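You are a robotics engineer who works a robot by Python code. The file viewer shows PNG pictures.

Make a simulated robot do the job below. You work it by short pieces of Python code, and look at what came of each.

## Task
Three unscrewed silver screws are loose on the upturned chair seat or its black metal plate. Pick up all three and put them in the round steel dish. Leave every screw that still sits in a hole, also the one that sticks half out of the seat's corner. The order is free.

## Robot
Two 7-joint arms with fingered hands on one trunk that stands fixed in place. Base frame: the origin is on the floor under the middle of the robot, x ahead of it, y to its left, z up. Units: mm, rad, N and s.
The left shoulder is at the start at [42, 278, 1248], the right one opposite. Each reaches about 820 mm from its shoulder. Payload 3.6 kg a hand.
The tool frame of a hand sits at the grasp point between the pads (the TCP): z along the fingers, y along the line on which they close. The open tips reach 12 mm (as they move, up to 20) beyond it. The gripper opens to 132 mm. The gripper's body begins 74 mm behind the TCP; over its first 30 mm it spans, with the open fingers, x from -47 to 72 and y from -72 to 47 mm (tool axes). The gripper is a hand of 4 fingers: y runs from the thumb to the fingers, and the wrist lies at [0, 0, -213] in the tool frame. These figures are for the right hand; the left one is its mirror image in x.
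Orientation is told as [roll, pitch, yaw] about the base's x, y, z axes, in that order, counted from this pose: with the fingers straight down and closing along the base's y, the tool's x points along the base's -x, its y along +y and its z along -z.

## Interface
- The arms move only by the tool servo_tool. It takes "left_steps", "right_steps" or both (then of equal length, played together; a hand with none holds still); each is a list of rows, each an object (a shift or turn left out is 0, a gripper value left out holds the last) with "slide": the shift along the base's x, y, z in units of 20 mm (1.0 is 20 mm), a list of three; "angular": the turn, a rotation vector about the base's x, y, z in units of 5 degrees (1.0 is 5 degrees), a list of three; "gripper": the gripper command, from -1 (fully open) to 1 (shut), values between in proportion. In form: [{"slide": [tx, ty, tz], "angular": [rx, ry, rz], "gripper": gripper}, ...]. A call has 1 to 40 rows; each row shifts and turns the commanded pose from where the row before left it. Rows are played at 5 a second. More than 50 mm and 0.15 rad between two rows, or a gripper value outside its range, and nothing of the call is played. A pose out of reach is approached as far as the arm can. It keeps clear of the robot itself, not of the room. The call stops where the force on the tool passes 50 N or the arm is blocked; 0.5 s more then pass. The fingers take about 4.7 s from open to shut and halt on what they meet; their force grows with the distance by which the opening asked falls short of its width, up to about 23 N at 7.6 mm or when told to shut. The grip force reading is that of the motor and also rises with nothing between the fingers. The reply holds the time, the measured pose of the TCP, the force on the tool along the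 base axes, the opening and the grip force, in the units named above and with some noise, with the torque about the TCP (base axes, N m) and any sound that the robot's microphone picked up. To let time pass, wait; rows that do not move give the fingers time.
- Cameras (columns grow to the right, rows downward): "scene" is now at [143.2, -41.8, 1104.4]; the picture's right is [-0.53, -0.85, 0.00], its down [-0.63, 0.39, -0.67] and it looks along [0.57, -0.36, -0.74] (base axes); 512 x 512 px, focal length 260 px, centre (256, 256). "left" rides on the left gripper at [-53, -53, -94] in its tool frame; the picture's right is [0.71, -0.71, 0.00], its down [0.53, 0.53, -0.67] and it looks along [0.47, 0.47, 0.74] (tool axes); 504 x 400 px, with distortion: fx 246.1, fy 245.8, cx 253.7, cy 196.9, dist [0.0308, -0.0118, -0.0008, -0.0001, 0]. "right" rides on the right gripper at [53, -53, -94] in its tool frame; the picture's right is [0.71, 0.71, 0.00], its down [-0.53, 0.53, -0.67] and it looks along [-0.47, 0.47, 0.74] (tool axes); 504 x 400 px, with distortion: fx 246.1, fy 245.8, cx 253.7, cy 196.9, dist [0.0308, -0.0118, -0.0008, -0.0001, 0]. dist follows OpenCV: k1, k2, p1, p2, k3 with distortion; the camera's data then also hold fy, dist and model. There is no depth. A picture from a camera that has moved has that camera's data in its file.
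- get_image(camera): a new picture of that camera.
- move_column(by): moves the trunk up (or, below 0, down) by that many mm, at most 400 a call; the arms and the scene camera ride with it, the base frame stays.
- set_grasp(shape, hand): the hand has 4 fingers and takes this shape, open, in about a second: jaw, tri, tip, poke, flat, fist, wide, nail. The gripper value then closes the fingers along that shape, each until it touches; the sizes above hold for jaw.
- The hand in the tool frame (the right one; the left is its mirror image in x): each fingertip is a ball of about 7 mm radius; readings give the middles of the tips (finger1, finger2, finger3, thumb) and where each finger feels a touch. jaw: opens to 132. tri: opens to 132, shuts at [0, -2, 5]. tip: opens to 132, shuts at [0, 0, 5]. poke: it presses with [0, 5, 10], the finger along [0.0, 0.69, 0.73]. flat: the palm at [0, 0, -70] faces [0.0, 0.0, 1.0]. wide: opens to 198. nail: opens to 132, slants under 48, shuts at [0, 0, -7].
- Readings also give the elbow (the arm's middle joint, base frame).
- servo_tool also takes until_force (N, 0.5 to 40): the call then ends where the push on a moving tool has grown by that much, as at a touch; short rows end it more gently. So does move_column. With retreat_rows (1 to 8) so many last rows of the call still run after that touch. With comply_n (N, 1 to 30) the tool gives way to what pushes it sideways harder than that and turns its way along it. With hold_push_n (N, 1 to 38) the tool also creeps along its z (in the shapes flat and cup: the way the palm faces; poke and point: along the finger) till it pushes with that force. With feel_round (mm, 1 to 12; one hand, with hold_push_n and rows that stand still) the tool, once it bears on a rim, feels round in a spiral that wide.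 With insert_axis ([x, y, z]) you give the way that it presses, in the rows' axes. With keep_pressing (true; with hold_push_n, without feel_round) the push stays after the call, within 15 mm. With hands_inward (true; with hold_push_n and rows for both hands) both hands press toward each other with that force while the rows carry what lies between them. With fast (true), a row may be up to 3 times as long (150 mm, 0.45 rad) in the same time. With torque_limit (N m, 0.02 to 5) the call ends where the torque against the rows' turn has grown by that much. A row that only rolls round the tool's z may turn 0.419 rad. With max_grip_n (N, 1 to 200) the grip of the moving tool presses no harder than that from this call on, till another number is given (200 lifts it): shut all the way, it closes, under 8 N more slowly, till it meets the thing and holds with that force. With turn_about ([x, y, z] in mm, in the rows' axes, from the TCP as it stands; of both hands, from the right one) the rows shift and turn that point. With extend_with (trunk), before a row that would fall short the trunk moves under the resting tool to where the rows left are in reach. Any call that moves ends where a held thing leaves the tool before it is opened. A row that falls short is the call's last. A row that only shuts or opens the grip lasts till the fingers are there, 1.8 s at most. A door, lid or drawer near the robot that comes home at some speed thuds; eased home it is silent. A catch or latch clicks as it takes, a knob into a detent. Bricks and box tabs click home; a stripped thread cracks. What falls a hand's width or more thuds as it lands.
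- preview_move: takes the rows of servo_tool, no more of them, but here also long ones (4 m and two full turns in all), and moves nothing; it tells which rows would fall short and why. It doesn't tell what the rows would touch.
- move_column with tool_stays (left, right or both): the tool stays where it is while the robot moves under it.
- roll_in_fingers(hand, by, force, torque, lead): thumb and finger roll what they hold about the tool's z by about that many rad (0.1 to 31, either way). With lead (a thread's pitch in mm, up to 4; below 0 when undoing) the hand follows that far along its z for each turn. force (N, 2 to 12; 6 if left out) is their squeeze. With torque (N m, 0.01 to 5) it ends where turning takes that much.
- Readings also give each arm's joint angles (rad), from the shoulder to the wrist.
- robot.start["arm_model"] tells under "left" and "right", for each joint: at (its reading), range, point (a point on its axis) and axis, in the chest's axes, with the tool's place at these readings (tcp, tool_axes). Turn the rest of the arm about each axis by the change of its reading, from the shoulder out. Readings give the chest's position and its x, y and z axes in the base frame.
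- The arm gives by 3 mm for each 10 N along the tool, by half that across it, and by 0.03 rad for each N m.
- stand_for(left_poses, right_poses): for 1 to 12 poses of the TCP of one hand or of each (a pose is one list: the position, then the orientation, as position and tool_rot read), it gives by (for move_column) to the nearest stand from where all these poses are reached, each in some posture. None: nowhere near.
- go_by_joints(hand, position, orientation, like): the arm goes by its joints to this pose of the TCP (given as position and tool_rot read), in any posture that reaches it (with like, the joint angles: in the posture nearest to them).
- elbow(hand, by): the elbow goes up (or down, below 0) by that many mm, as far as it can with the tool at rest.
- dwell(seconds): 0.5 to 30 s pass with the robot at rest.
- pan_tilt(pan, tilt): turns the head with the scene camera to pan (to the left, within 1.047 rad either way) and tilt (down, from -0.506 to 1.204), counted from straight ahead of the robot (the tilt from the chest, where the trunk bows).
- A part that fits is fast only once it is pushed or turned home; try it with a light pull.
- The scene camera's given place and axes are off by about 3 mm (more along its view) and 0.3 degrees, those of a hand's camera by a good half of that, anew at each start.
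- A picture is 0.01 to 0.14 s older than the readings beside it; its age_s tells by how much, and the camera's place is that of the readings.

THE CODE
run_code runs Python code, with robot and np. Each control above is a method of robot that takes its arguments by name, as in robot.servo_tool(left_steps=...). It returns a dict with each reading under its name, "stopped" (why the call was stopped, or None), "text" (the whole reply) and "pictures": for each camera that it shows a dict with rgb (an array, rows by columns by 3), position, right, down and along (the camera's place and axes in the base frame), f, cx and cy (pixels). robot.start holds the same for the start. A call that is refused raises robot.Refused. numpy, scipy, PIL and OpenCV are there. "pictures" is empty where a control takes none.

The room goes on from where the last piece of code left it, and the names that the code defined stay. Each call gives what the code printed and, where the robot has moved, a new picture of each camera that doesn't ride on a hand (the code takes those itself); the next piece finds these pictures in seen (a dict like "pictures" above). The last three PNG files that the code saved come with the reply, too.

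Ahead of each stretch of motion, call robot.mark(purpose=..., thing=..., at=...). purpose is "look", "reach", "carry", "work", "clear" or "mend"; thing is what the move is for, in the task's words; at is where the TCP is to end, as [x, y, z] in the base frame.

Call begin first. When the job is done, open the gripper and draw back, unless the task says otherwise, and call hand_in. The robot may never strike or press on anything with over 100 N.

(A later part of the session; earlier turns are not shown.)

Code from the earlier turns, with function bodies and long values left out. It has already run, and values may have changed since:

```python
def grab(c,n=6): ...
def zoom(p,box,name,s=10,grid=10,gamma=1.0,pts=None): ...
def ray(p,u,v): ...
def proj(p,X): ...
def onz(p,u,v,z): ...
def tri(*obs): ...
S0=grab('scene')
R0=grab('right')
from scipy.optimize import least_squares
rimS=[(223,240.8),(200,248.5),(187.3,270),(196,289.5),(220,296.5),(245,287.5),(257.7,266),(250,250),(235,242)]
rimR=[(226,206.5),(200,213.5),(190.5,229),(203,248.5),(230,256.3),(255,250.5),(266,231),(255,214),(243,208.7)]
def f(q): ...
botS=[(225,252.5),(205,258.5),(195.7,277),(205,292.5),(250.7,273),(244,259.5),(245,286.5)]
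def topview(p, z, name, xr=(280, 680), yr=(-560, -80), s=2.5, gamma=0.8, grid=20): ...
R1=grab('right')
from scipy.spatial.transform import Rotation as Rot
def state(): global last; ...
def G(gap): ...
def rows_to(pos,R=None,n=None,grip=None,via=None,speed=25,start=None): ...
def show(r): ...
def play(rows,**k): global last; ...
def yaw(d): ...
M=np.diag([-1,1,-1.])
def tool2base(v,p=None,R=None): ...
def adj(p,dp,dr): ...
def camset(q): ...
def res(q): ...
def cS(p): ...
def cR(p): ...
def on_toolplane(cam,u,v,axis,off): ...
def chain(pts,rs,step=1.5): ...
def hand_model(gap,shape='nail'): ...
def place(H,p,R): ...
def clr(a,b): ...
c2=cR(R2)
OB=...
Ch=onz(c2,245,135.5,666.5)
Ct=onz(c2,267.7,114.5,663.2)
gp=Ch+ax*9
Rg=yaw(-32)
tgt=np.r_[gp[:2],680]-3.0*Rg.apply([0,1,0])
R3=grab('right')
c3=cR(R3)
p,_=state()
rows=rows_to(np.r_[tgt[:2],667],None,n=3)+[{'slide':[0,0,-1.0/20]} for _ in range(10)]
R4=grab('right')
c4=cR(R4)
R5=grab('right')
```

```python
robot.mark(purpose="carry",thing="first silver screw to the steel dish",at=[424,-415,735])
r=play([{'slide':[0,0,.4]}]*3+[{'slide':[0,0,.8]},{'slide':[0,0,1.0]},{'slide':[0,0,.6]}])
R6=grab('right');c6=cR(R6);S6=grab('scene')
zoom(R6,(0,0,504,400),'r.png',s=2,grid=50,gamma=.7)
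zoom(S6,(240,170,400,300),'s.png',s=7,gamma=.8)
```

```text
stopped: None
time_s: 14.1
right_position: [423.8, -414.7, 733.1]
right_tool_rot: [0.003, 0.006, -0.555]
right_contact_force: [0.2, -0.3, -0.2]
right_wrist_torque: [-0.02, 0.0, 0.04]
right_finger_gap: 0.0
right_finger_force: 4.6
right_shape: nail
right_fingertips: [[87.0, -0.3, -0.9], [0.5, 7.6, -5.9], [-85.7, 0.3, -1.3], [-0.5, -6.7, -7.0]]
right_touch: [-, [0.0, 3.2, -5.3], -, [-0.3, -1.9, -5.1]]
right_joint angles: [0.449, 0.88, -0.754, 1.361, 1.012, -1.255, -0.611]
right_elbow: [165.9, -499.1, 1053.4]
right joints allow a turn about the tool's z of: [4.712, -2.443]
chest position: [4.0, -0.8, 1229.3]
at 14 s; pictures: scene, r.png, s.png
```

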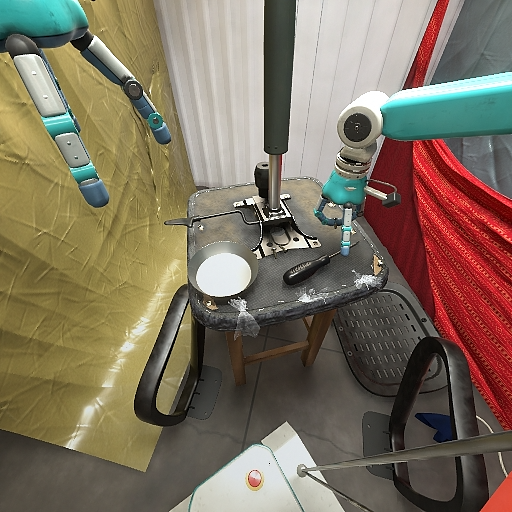

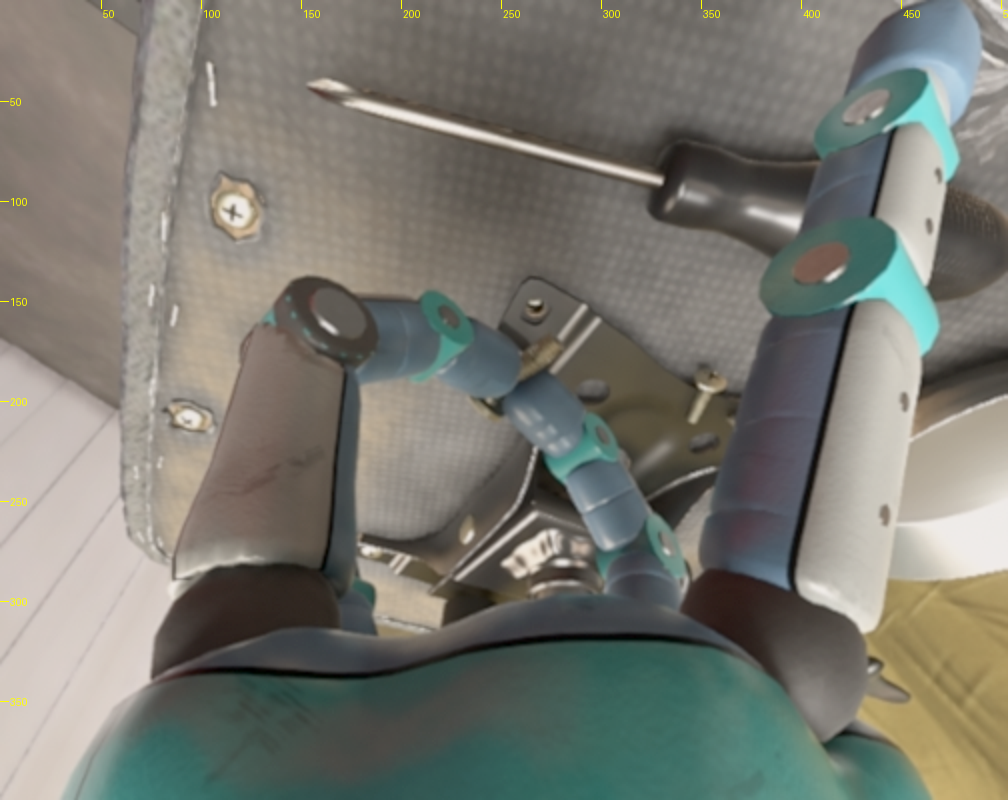

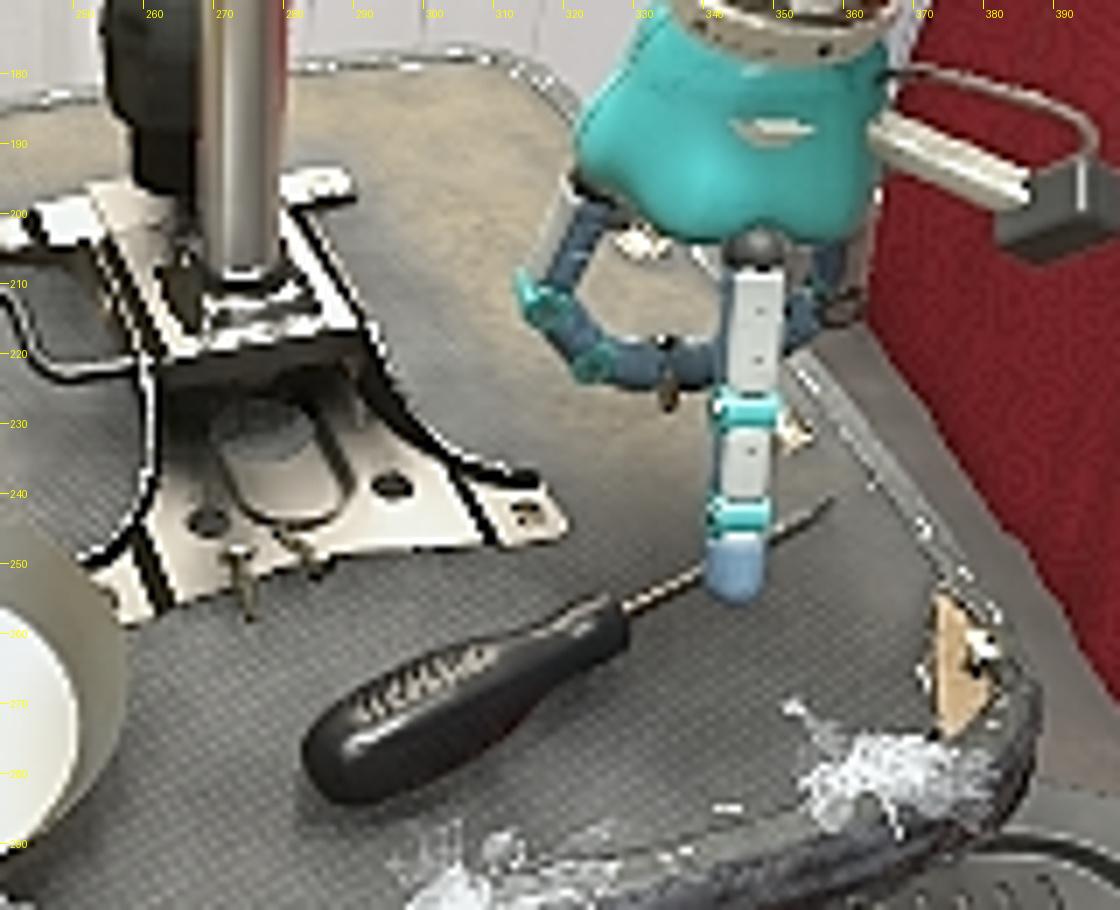

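```python
zoom(R6,(200,170,400,310),'r.png',s=6,gamma=.5)
zoom(S0,(225,190,325,265),'s.png',s=12,gamma=.55)
zoom(R6,(400,170,504,310),'r2.png',s=7,gamma=.9)
```

```text
at 14 s; pictures: r.png, s.png, r2.png
```

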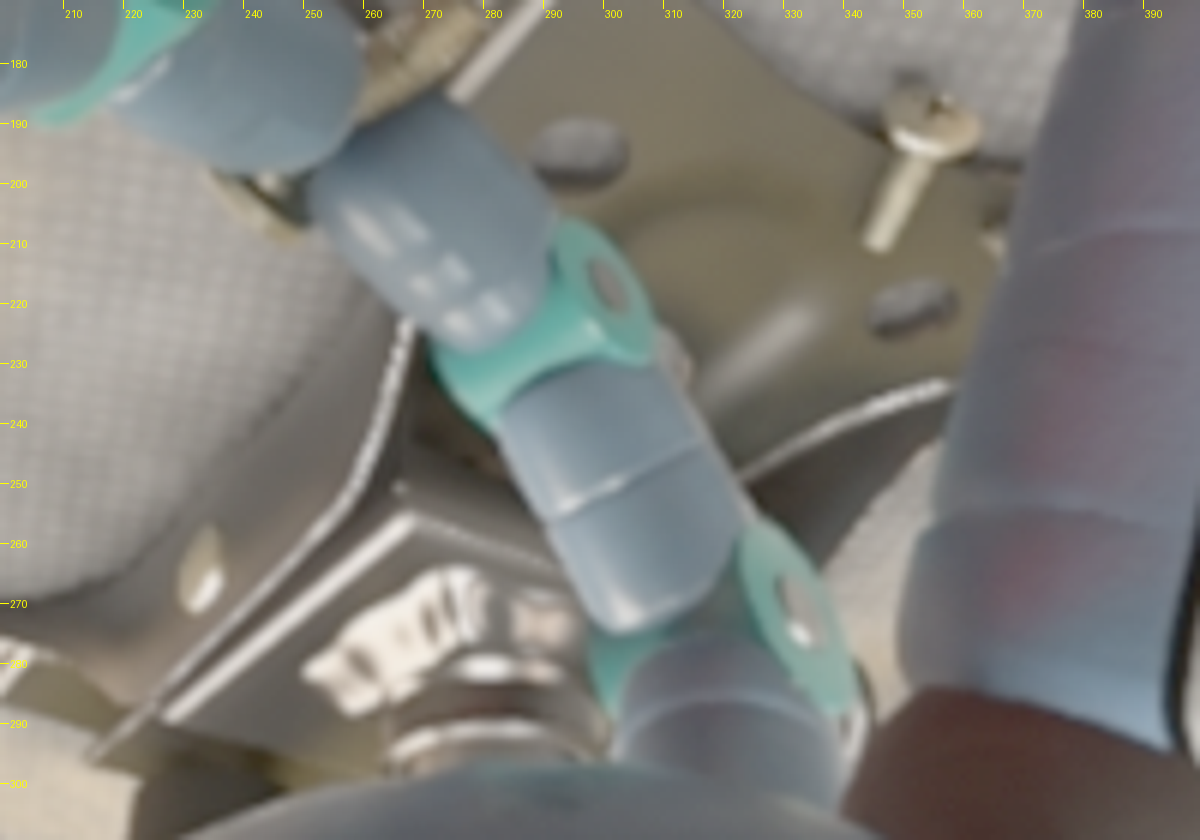

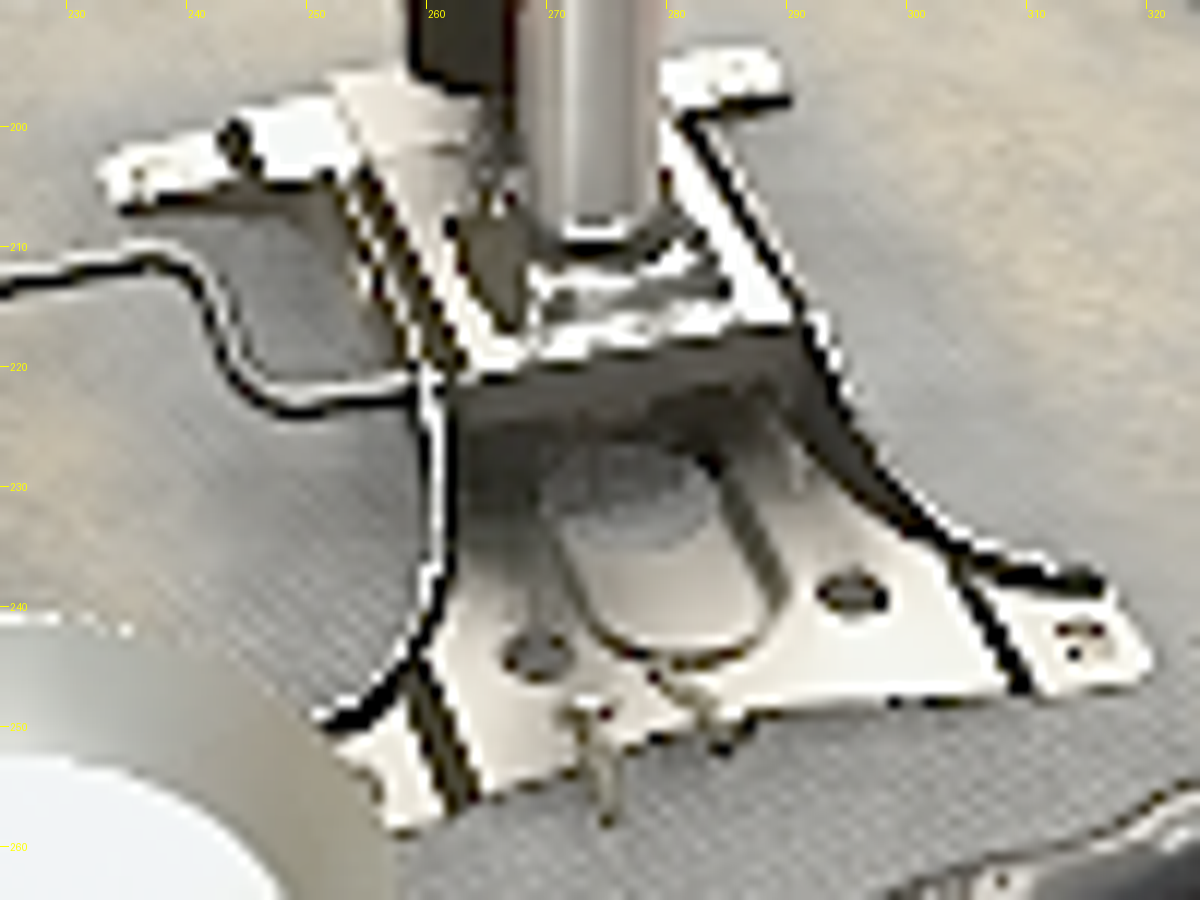

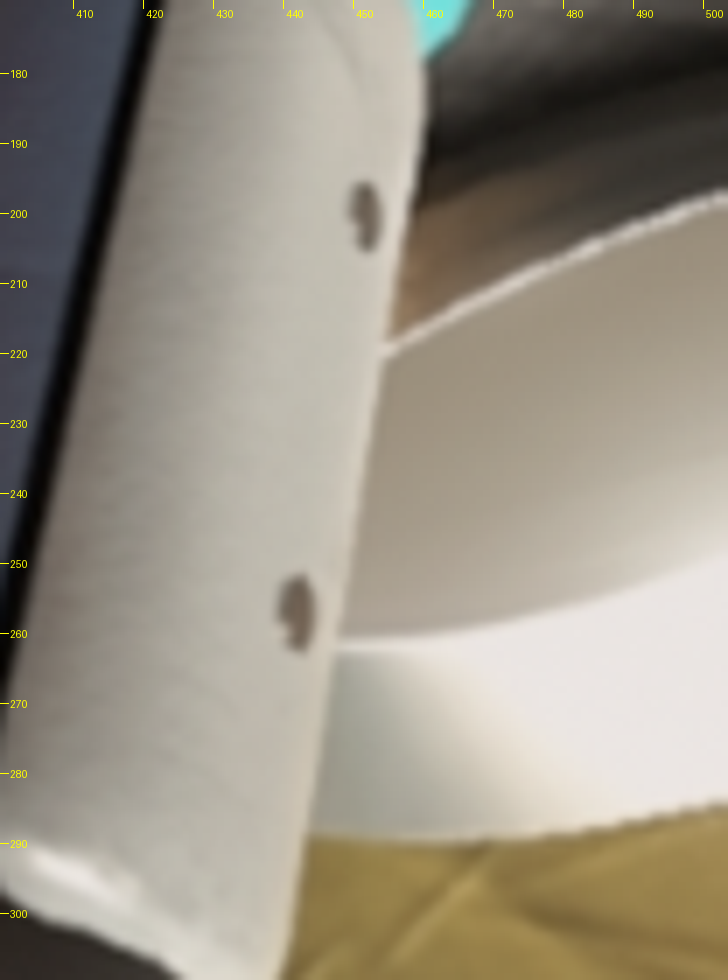

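```python
cs=cS(S0);c0=cR(R0)
print('housing corner',tri((cs,290,216.3),(c6,267.5,255)))
print('B head',tri((cs,285,250.2),(c2,372,170.5),(c6,355,190.5)),'B tip',tri((cs,278.8,245.3),(c2,367.7,193),(c6,345.7,210.5)))
rim6=[(455,219.7),(480,206.5),(502,197.8),(445,288.5),(470,289.5),(500,285)]
def f(q):
    return [np.linalg.norm(onz(p,u,v,q[2])[:2]-q[:2])-q[3] for p,L in((cs,rimS),(c0,rimR),(c6,rim6)) for u,v in L]
s=least_squares(f,[450,-190,690,70]);print(s.x,s.fun);dish=s.x
bot6=[(450,260.7),(470,260),(490,254.5)];botR=[(200,222),(205,233),(215,238),(250,236),(257,228)]
def f(q):
    return [np.linalg.norm(onz(p,u,v,q[2])[:2]-q[:2])-q[3] for p,L in((cs,botS),(c0,botR),(c6,bot6)) for u,v in L]
s=least_squares(f,[450,-190,660,60]);print(s.x,s.fun)
print('lever tip',tri((cs,164.5,222.5),(c0,202.5,288)))
print('lever handle base',tri((cs,191,221),(cR(R1),181,271)))
```

```text
housing corner (array([ 528.3, -378.2,  697.5]), [0.2, 0.2])
B head (array([ 463.2, -318.2,  668. ]), [0.2, 0.3, 0.5]) B tip (array([ 485.2, -315.5,  668.9]), [1.4, 1.1, 0.2])
[ 480.84  -167.623  688.792   74.93 ] [ 0.664 -0.195 -2.302  0.344  0.568 -1.8   -1.504 -1.864 -0.167  0.563
  0.245 -0.928 -1.02   0.234 -0.178 -1.643  1.382  1.244  0.696  1.003
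  0.862  0.389  1.784  1.621]
[ 483.981 -168.007  661.198   59.497] [ 2.255  3.138 -0.137  0.767  0.114 -0.323  0.352 -1.323 -0.129 -3.764
 -1.686 -0.058 -1.239  1.574  0.458]
lever tip (array([ 639.9, -105.3,  719.5]), [1.2, 1.2])
lever handle base (array([ 641.5, -165.4,  698.7]), [0.9, 0.9])
at 14 s; pictures: none, as the robot has not moved
```

```python
DC=np.array([481.7,-167.6])
lv=[onz(cs,*uv,z) for uv,z in [((192,219.5),699),((238,211),690),((241,214),689),((244,221),687),((248,223),686),((258,221.5),685)]];print(np.array(lv).round())
hl=onz(cs,262,221,697.5);hr=np.array([528.3,-378.2,697.5]);print(hl)
th=np.linspace(0,2*np.pi,200)
OB['dish']=np.vstack([np.c_[DC[0]+rr*np.cos(th),DC[1]+rr*np.sin(th),np.full(200,zz),np.full(200,.7)] for rr,zz in zip(np.linspace(60,75,10),np.linspace(661,689,10))])
OB['lever']=chain(lv,[4]*6,3)
OB['column']=np.vstack([chain([(568,-357,690),(569,-357,700)],[22,20],3),chain([(569,-357,700),(573,-358,850)],[14,14],3),chain([(573,-358,865),(584,-361,1100)],[25,25],5)])
bk=np.array([.952,-.307,0])
OB['housing']=np.array([np.r_[hl+(hr-hl)*a+bk*b,.5] for a in np.linspace(-.08,1.08,25) for b in np.linspace(0,100,30)])
def hand_model(gap,shape='nail',sq=0.):
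    h=gap/2+7;H={}
    for nm,sg in(('f2',1),('th',-1)):
        if shape=='nail':H[nm]=chain([(0,sg*h,-7.2),(0,sg*(h+17),-14.8),(0,sg*(h*.7+37.7),-37),(0,sg*35,-80)],[7.5,8.5,10,10],3)
        else:H[nm]=chain([(0,sg*h,5),(0,sg*(h+11),-11),(0,sg*(h*.7+24),-36),(0,sg*35,-80)],[7.5,8.5,10,10],3)
    for nm,sg in(('f1',1),('f3',-1)):
        H[nm]=chain([(sg*(95.5-9.5*sq),0,-9+8*sq),(sg*(82.7-7*sq),0,-27+6*sq),(sg*(65.3-4*sq),0,-47.6+4*sq),(sg*35,0,-80)],[7.5,8.5,10,10],3)
    H['body']=chain([(0,0,-115),(0,0,-213)],[50,50],10);H['cam']=np.array([[58,-58,-100,20.]])
    return H
def worst(H,p,R):
    Hh=place(H,p,R);return {(k,o):clr(Hh[k],OB[o]) for k in Hh for o in OB}
def check(rows,H,lim=20,start=None):
    p,R=state() if start is None else start;W={}
    for row in rows:
        for _ in range(2):
            p=p+10*np.array(row.get('slide',[0,0,0]));R=Rot.from_rotvec(np.radians(2.5*np.array(row.get('angular',[0,0,0]))))*R
            for k,v in worst(H,p,R).items():
                if v<W.get(k,(1e9,))[0]:W[k]=(round(v,1),p.round())
    return {k:v for k,v in W.items() if v[0]<lim}
Rg=yaw(-32);dp=np.r_[DC+37*Rg.apply([1,0,0])[:2],674];print(dp)
rows=rows_to(dp,Rg,n=16,via=[[425,-300,740],[470,-195,745],[dp[0],dp[1],750],[dp[0],dp[1],730],[dp[0],dp[1],710]])
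print(check(rows,hand_model(0,'nail',1)))
print({k:round(v,1) for k,v in worst(hand_model(18,'nail',0),dp,Rg).items() if v<20})
print(robot.preview_move(right_steps=rows)['text'])
```

```text
[[ 644. -169.  699.]
 [ 624. -285.  690.]
 [ 610. -286.  689.]
 [ 584. -280.  687.]
 [ 574. -285.  686.]
 [ 566. -309.  685.]]
[ 550.199 -310.462  697.5  ]
[ 513.078 -187.207  674.   ]
{('f2', 'dish'): (17.1, array([ 513., -187.,  674.])), ('th', 'dish'): (17.1, array([ 513., -187.,  674.])), ('f1', 'dish'): (8.1, array([ 513., -187.,  674.]))}
{('f2', 'dish'): 12.7, ('th', 'dish'): 12.7, ('f1', 'dish'): 3.6}
every row is in reach
right fingertips at the last pose, as now bent (base frame): [[439.0, -141.0, 674.0], [517.0, -181.0, 679.0], [586.0, -233.0, 674.0], [510.0, -193.0, 680.0]]
at 14 s; pictures: scene
```

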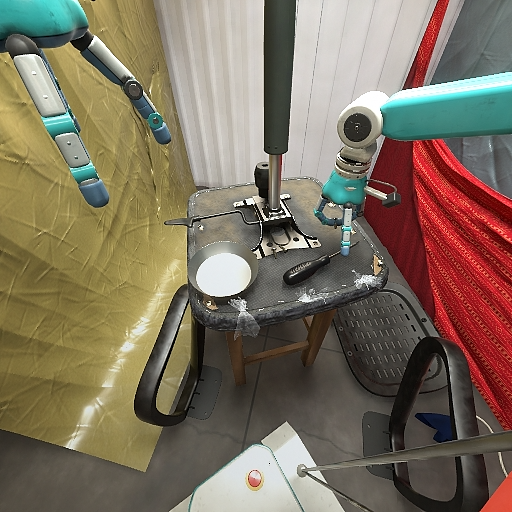

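```python
dp=np.r_[DC+41*Rg.apply([1,0,0])[:2],673]
rows=rows_to(dp,Rg,n=16,via=[[425,-300,740],[470,-195,745],[dp[0],dp[1],750],[dp[0],dp[1],730],[dp[0],dp[1],710]])
robot.mark(purpose="carry",thing="first silver screw to the steel dish",at=dp.tolist())
r=play(rows)
R7=grab('right');c7=cR(R7);S7=grab('scene')
zoom(R7,(0,0,504,400),'r.png',s=2,grid=50,gamma=.9)
zoom(S7,(160,170,320,320),'s.png',s=6,gamma=.8)
```

```text
stopped: None
time_s: 17.7
right_position: [516.0, -188.9, 671.6]
right_tool_rot: [0.003, 0.0, -0.557]
right_contact_force: [0.2, 0.4, 0.3]
right_wrist_torque: [-0.01, -0.02, -0.01]
right_finger_gap: 0.0
right_finger_force: 4.8
right_shape: nail
right_fingertips: [[87.0, -0.3, -0.9], [0.5, 7.6, -5.9], [-85.7, 0.3, -1.3], [-0.5, -6.7, -7.0]]
right_touch: [-, [0.0, 2.7, -4.3], -, [-0.6, -1.9, -4.3]]
right_joint angles: [0.873, 0.126, -0.862, 0.408, 0.866, -1.07, -0.625]
right_elbow: [278.1, -261.3, 1039.1]
right joints allow a turn about the tool's z of: [3.665, -2.443]
chest position: [4.1, -0.7, 1229.3]
at 18 s; pictures: scene, r.png, s.png
```

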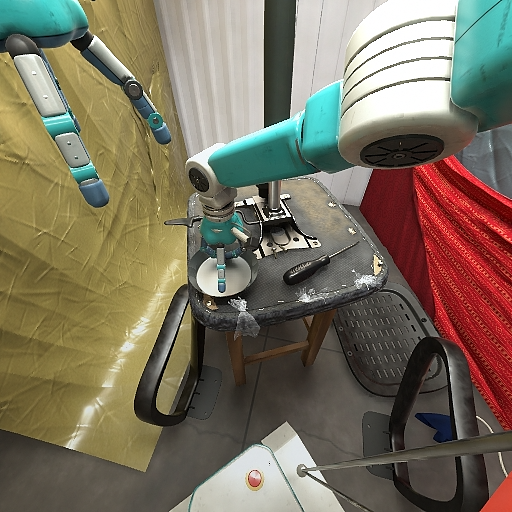

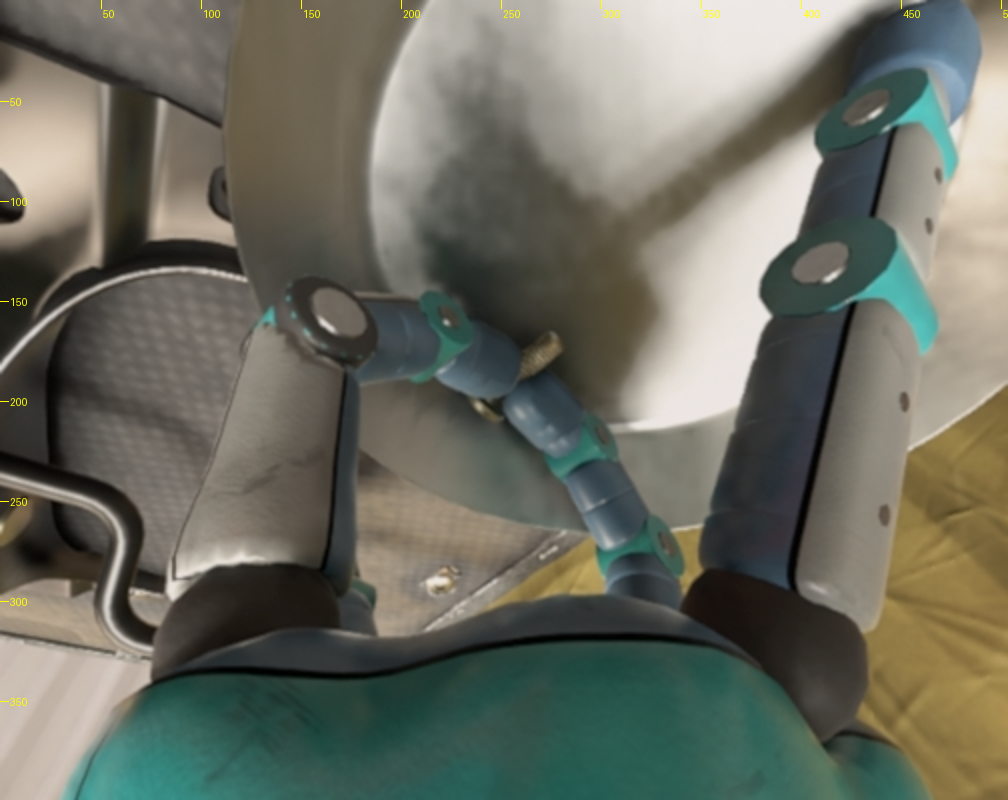

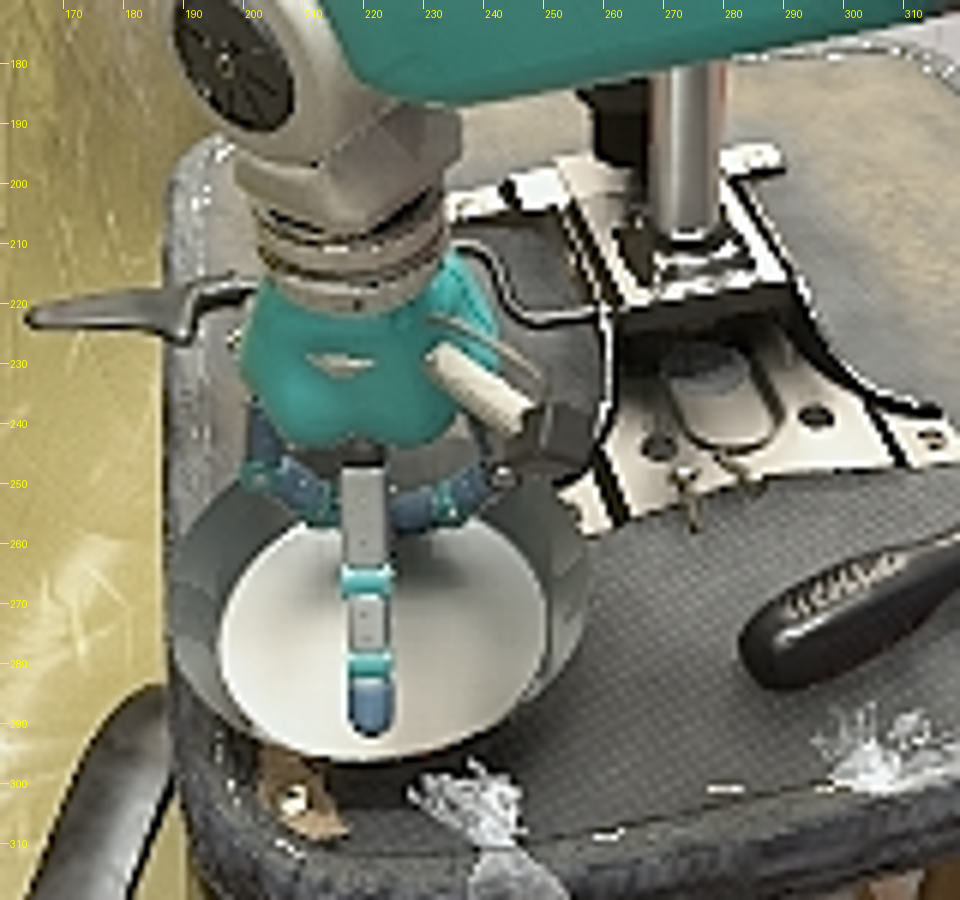

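```python
robot.mark(purpose="clear",thing="first silver screw in the steel dish",at=[510,-196,725])
r=play([{'gripper':G(18)}]+rows_to([510,-196,725],None,n=4,via=[[517,-189,715]]))
R8=grab('right');c8=cR(R8);S8=grab('scene')
zoom(R8,(0,0,504,400),'r.png',s=2,grid=50,gamma=.9)
zoom(R8,(40,20,170,130),'r2.png',s=9,gamma=.8)
```

```text
stopped: None
time_s: 19.9
right_position: [509.2, -198.1, 724.5]
right_tool_rot: [0.001, -0.002, -0.557]
right_contact_force: [-0.5, -0.1, -0.9]
right_wrist_torque: [0.0, 0.04, 0.03]
right_finger_gap: 18.1
right_finger_force: 0.2
right_shape: nail
right_fingertips: [[96.2, -0.1, -9.7], [0.0, 15.7, -6.3], [-96.3, 0.5, -8.4], [-0.6, -15.9, -7.3]]
right_joint angles: [0.784, 0.333, -0.864, 0.92, 0.827, -1.309, -0.426]
right_elbow: [265.1, -332.7, 1033.1]
right joints allow a turn about the tool's z of: [3.84, -2.618]
chest position: [3.9, -0.9, 1229.3]
at 20 s; pictures: scene, r.png, r2.png
```

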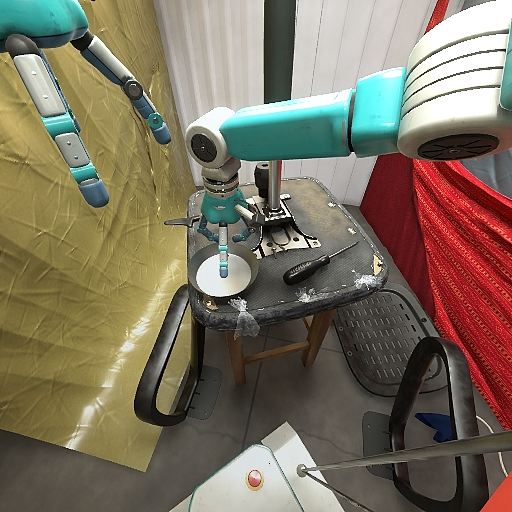

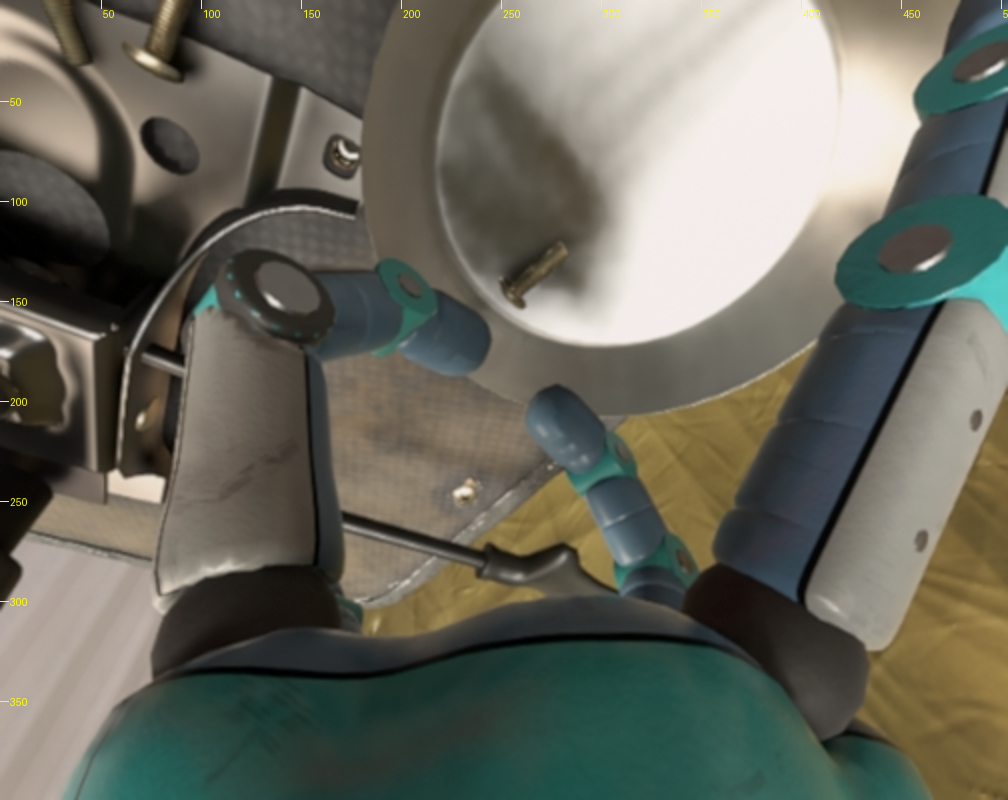

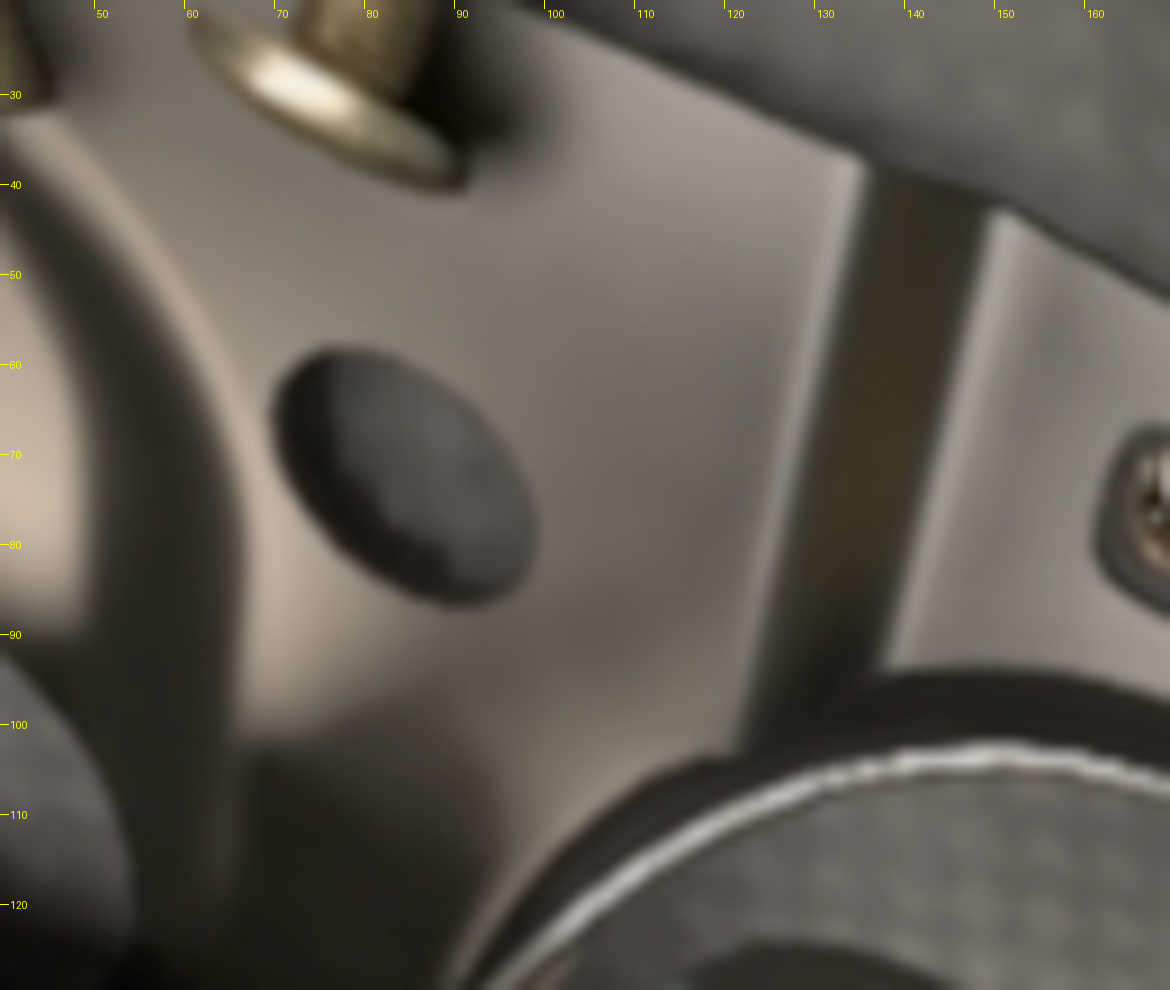

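```python
print('A head',tri((cs,273.3,248.7),(c0,175.2,193.3),(c8,76.5,29.5)))
print('hole1',tri((cs,269.3,244.2),(c2,378.7,202),(c8,84.5,72.5)))
print('B tip',tri((c2,367.7,193),(c6,345.7,210.5),(c8,39,31)))
print('C in dish',onz(c8,256,145,667),onz(c8,281,123,664))
print('left ear hole',onz(c8,171,78,661.5))
rim8=[(190,10),(181,75),(187,130),(245,192),(320,207),(370,193),(405,175)]
bot8=[(246,1),(218.5,80),(227,125),(265,164),(305,172.5),(360,158),(410,105),(420,50)]
rim7=[(120,10),(111,80),(120,130),(200,243),(260,262),(340,264),(470,215)];bot7=[(210,5),(184,85),(191,140),(320,214),(370,204)]
for L in (((c8,rim8),(c7,rim7),(c6,rim6),(cs,rimS)),((c8,bot8),(c7,bot7),(c6,bot6),(cs,botS))):
    s=least_squares(lambda q:[np.linalg.norm(onz(p,u,v,q[2])[:2]-q[:2])-q[3] for p,l in L for u,v in l],[480,-170,675,70]);print(s.x,np.std(s.fun))
def ori(psi,roll=0,pitch=0):
    # roll>0 raises finger2 (+y); pitch>0 raises finger1 (tool +x)
    return yaw(psi)*Rot.from_euler('xy',[roll,pitch],degrees=True)
RA=ori(-108,8,2)
pA=np.array([470.5,-293,669.5])-RA.apply(M@np.array([0,0,5.]))
for sq in(0,1):
    H=hand_model(36 if sq==0 else 25,'tip',sq);print({k:round(v,1) for k,v in worst(H,pA,RA).items() if v<40})
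    print({k:v[0,:3].round(1) for k,v in place(H,pA,RA).items()})
rows=rows_to(pA+[0,0,32],RA,n=17,grip=G(36),via=[[465,-240,735],[pA[0],pA[1],735]])
print(check(rows,hand_model(90,'tip',0),30))
print(robot.preview_move(right_steps=rows)['text'])
```

```text
A head (array([ 478.6, -295.2,  672. ]), [0.5, 1.0, 1.5])
hole1 (array([ 501.4, -299.5,  664.6]), [0.8, 0.2, 1.0])
B tip (array([ 485.3, -315.1,  668.7]), [1.3, 0.5, 1.7])
C in dish [ 522.321 -192.444  667.   ] [ 504.233 -179.731  664.   ]
left ear hole [ 493.363 -251.253  661.5  ]
[ 481.537 -167.065  688.734   74.94 ] 1.4788618941771146
[ 482.98  -165.802  662.037   60.063] 1.8337760002674364
{('f2', 'housing'): 37.4, ('th', 'handle'): 16.4, ('th', 'dish'): 39.3, ('f1', 'dish'): 21.6, ('f3', 'shaft'): 39.6, ('f3', 'handle'): 32.0}
{'f2': array([ 494. , -300.8,  673. ]), 'th': array([ 447. , -285.2,  666. ]), 'f1': array([ 498. , -202.1,  686.7]), 'f3': array([ 439. , -383.6,  680. ]), 'body': array([ 453.3, -291.8,  788.3]), 'cam': array([ 418.9, -218.8,  767.4])}
{('th', 'handle'): 20.4, ('th', 'dish'): 39.0, ('f1', 'dish'): 12.5, ('f3', 'handle'): 34.4}
{'f2': array([ 488.8, -299.1,  672.2]), 'th': array([ 452.2, -286.9,  666.8]), 'f1': array([ 496.2, -211.2,  678.4]), 'f3': array([ 443.1, -374.7,  672.4]), 'body': array([ 453.3, -291.8,  788.3]), 'cam': array([ 418.9, -218.8,  767.4])}
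{('f2', 'dish'): (27.7, array([ 509., -198.,  725.])), ('f2', 'housing'): (23.4, array([ 470., -293.,  706.])), ('th', 'handle'): (10.5, array([ 470., -293.,  706.])), ('th', 'dish'): (22.3, array([ 509., -198.,  725.]))}
every row is in reach
right fingertips at the last pose, as now bent (base frame): [[500.0, -200.0, 719.0], [485.0, -297.0, 716.0], [440.0, -383.0, 713.0], [455.0, -286.0, 712.0]]
at 20 s; pictures: scene
```

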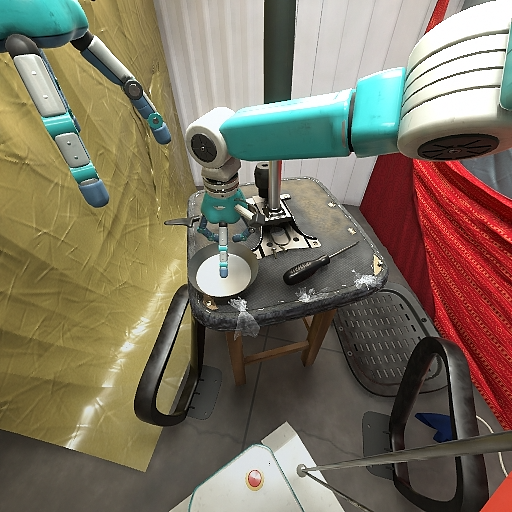

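```python
robot.mark(purpose="reach",thing="second loose silver screw, on the plate's edge",at=(pA+[0,0,32]).tolist())
last=robot.set_grasp(shape='tip',hand='right');show(last)
rows=rows_to(pA+[0,0,32],RA,n=17,grip=G(36),via=[[465,-240,735],[pA[0],pA[1],735]])
r=play(rows,max_grip_n=200)
R9=grab('right');c9=cR(R9);S9=grab('scene')
zoom(R9,(0,0,504,400),'r.png',s=2,grid=50,gamma=.8)
zoom(R9,(180,100,330,240),'r2.png',s=8,gamma=.7)
zoom(S9,(190,170,350,320),'s.png',s=6,gamma=.8)
```

```text
stopped: None
time_s: 20.8
right_position: [511.8, -196.8, 725.2]
right_tool_rot: [0.001, -0.002, -0.557]
right_contact_force: [0.4, 0.6, 0.8]
right_wrist_torque: [0.0, -0.02, -0.01]
right_finger_gap: 131.2
right_finger_force: 0.1
right_shape: tip
right_fingertips: [[96.2, -0.1, -9.7], [0.3, 72.0, 5.6], [-96.3, 0.5, -8.4], [0.2, -71.7, 5.6]]
right_joint angles: [0.785, 0.332, -0.864, 0.92, 0.829, -1.311, -0.426]
right_elbow: [268.1, -333.4, 1035.2]
chest position: [4.0, -0.8, 1229.3]
stopped: None
time_s: 24.5
right_position: [468.2, -292.2, 707.0]
right_tool_rot: [0.14, 0.033, -1.889]
right_contact_force: [0.8, -0.3, 0.5]
right_wrist_torque: [-0.02, -0.01, 0.03]
right_finger_gap: 36.7
right_finger_force: 0.0
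right_shape: tip
right_fingertips: [[95.4, 0.4, -8.2], [-0.5, 25.0, 4.4], [-96.0, -0.1, -9.8], [0.0, -24.7, 4.4]]
right_joint angles: [0.422, 0.482, -0.571, 1.3, 0.553, -1.311, 0.803]
right_elbow: [178.3, -403.8, 982.7]
right joints allow a turn about the tool's z of: [2.793, -4.363]
chest position: [3.8, -0.8, 1228.8]
at 24 s; pictures: scene, r.png, r2.png, s.png
```

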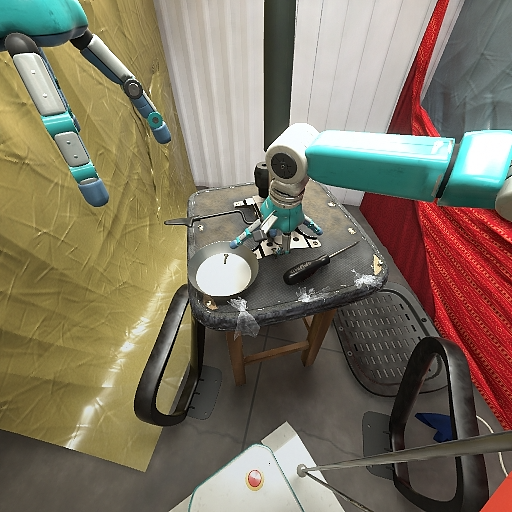

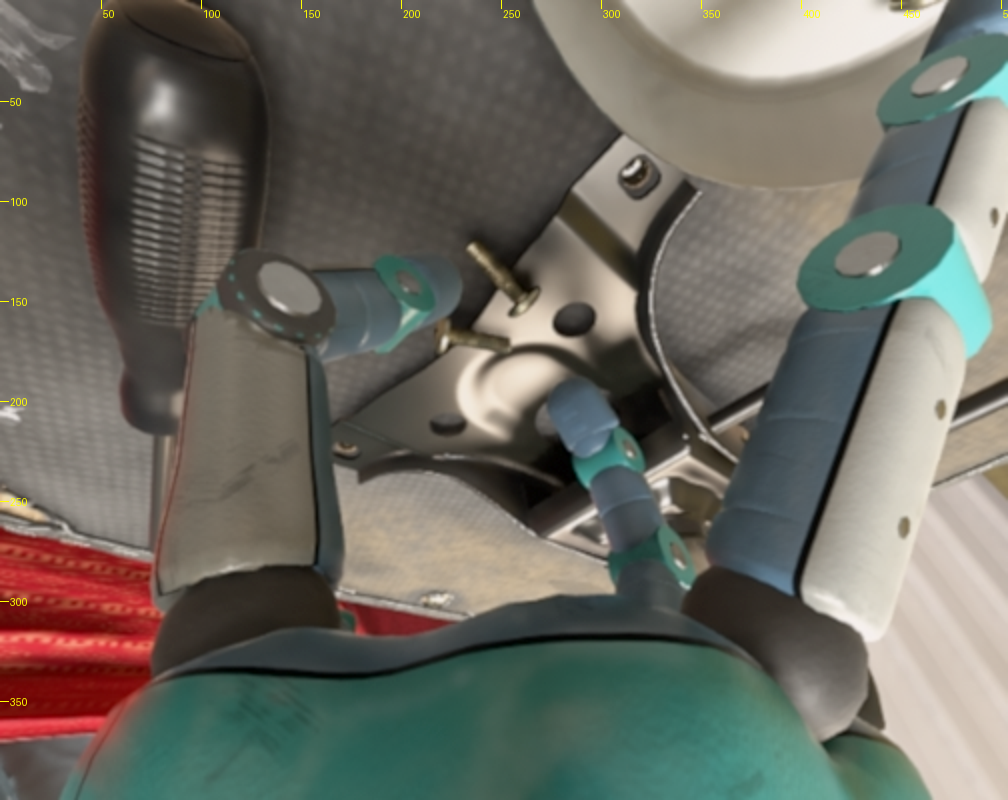

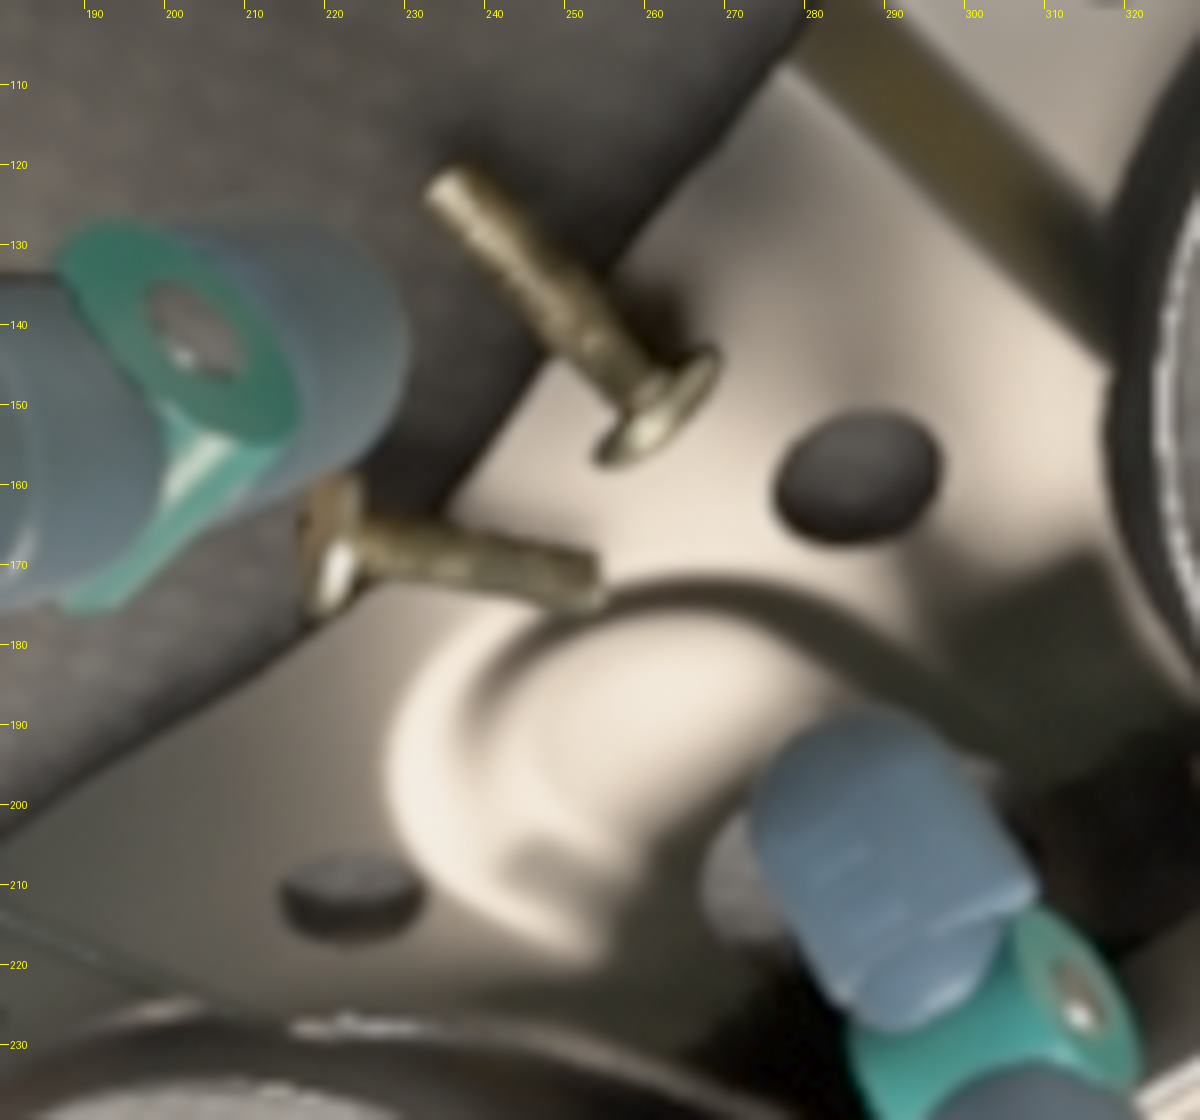

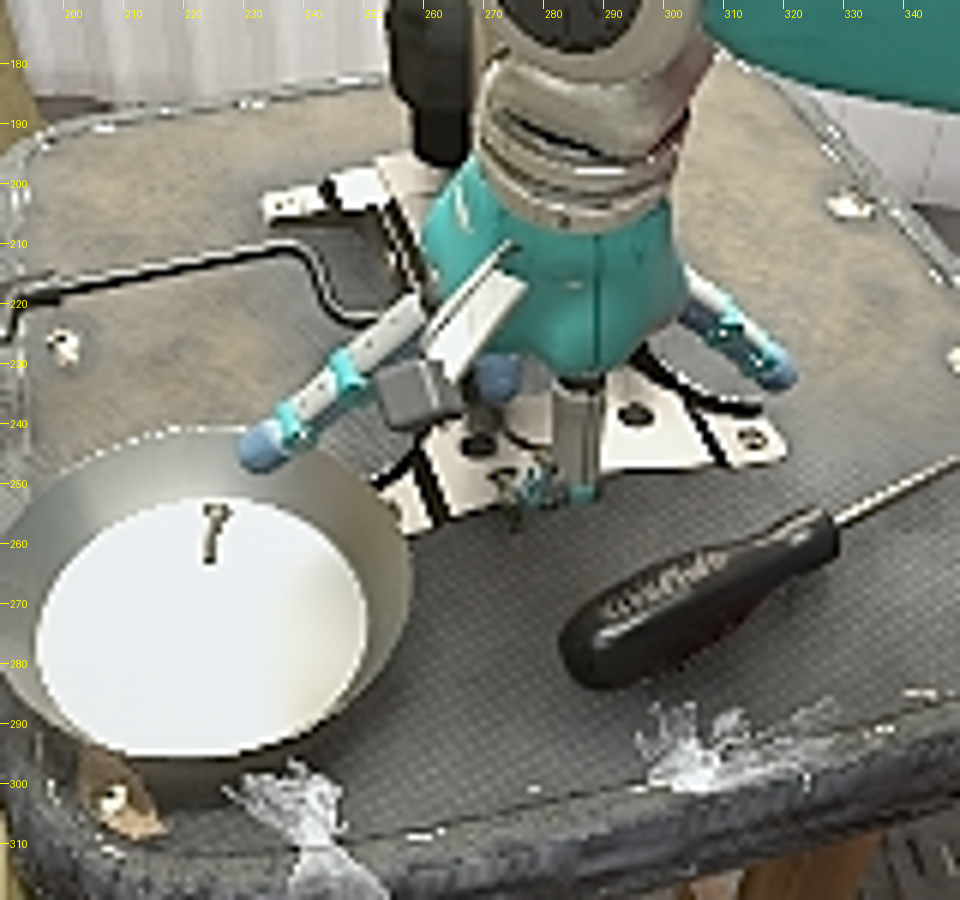

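```python
Ah=tri((c9,261.3,150.3),(c8,76.5,29.5),(cs,273.3,248.7),(c0,175.2,193.3));At=tri((c9,235,123),(c2,407.3,161),(cs,275.2,258))
Bh=tri((c9,221,167.5),(c2,372,170.5),(c6,355,190.5));Bt=tri((c9,254.5,172),(c2,367.7,192),(c6,345.7,210),(c8,39,31))
print(Ah,At,Bh,Bt,sep='\n')
print('At 2',tri((c9,235,123),(c2,407.3,161)))
print('hole1',tri((c9,286.7,159.2),(c2,378.7,202),(c8,84.5,72.5)),'hole2',tri((c9,223.5,211.7),(c2,311.3,187),(c6,296,195)))
print('head rim',onz(c9,269,143,671),onz(c9,253.7,157.7,671))
for z in (663,664,665):print(onz(c9,235,123,z))
print(onz(c9,261.3,150.3,671),onz(c9,221,167.5,668),onz(c9,254.5,172,668))
topview(R9,667,'t.png',xr=(430,520),yr=(-350,-250),s=10,grid=10)
pts=[proj(c9,tool2base(t)) for t in ([0,25,4.7],[0,-25,4.7])]
zoom(R9,(180,100,330,240),'r2.png',s=8,gamma=.7,pts=pts)
```

```text
(array([ 478.6, -295.2,  672.1]), [0.3, 1.6, 0.5, 1.0])
(array([ 459.8, -289.3,  661.8]), [0.6, 0.3, 0.7])
(array([ 462.2, -319. ,  669.2]), [0.1, 0.4, 0.3])
(array([ 485. , -315.2,  668.2]), [0.2, 0.9, 0.5, 1.3])
At 2 (array([ 459.4, -289.7,  662.2]), [0.3, 0.3])
hole1 (array([ 501.7, -299.3,  664.3]), [0.6, 0.3, 0.8]) hole2 (array([ 481.7, -363.5,  665. ]), [0.2, 0.5, 0.6])
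head rim [ 481.236 -289.602  671.   ] [ 477.554 -302.818  671.   ]
[ 459.441 -289.459  663.   ]
[ 459.15  -288.971  664.   ]
[ 458.86  -288.482  665.   ]
[ 479.388 -296.042  671.   ] [ 462.433 -319.819  668.   ] [ 484.897 -315.25   668.   ]
at 24 s; pictures: t.png, r2.png
```

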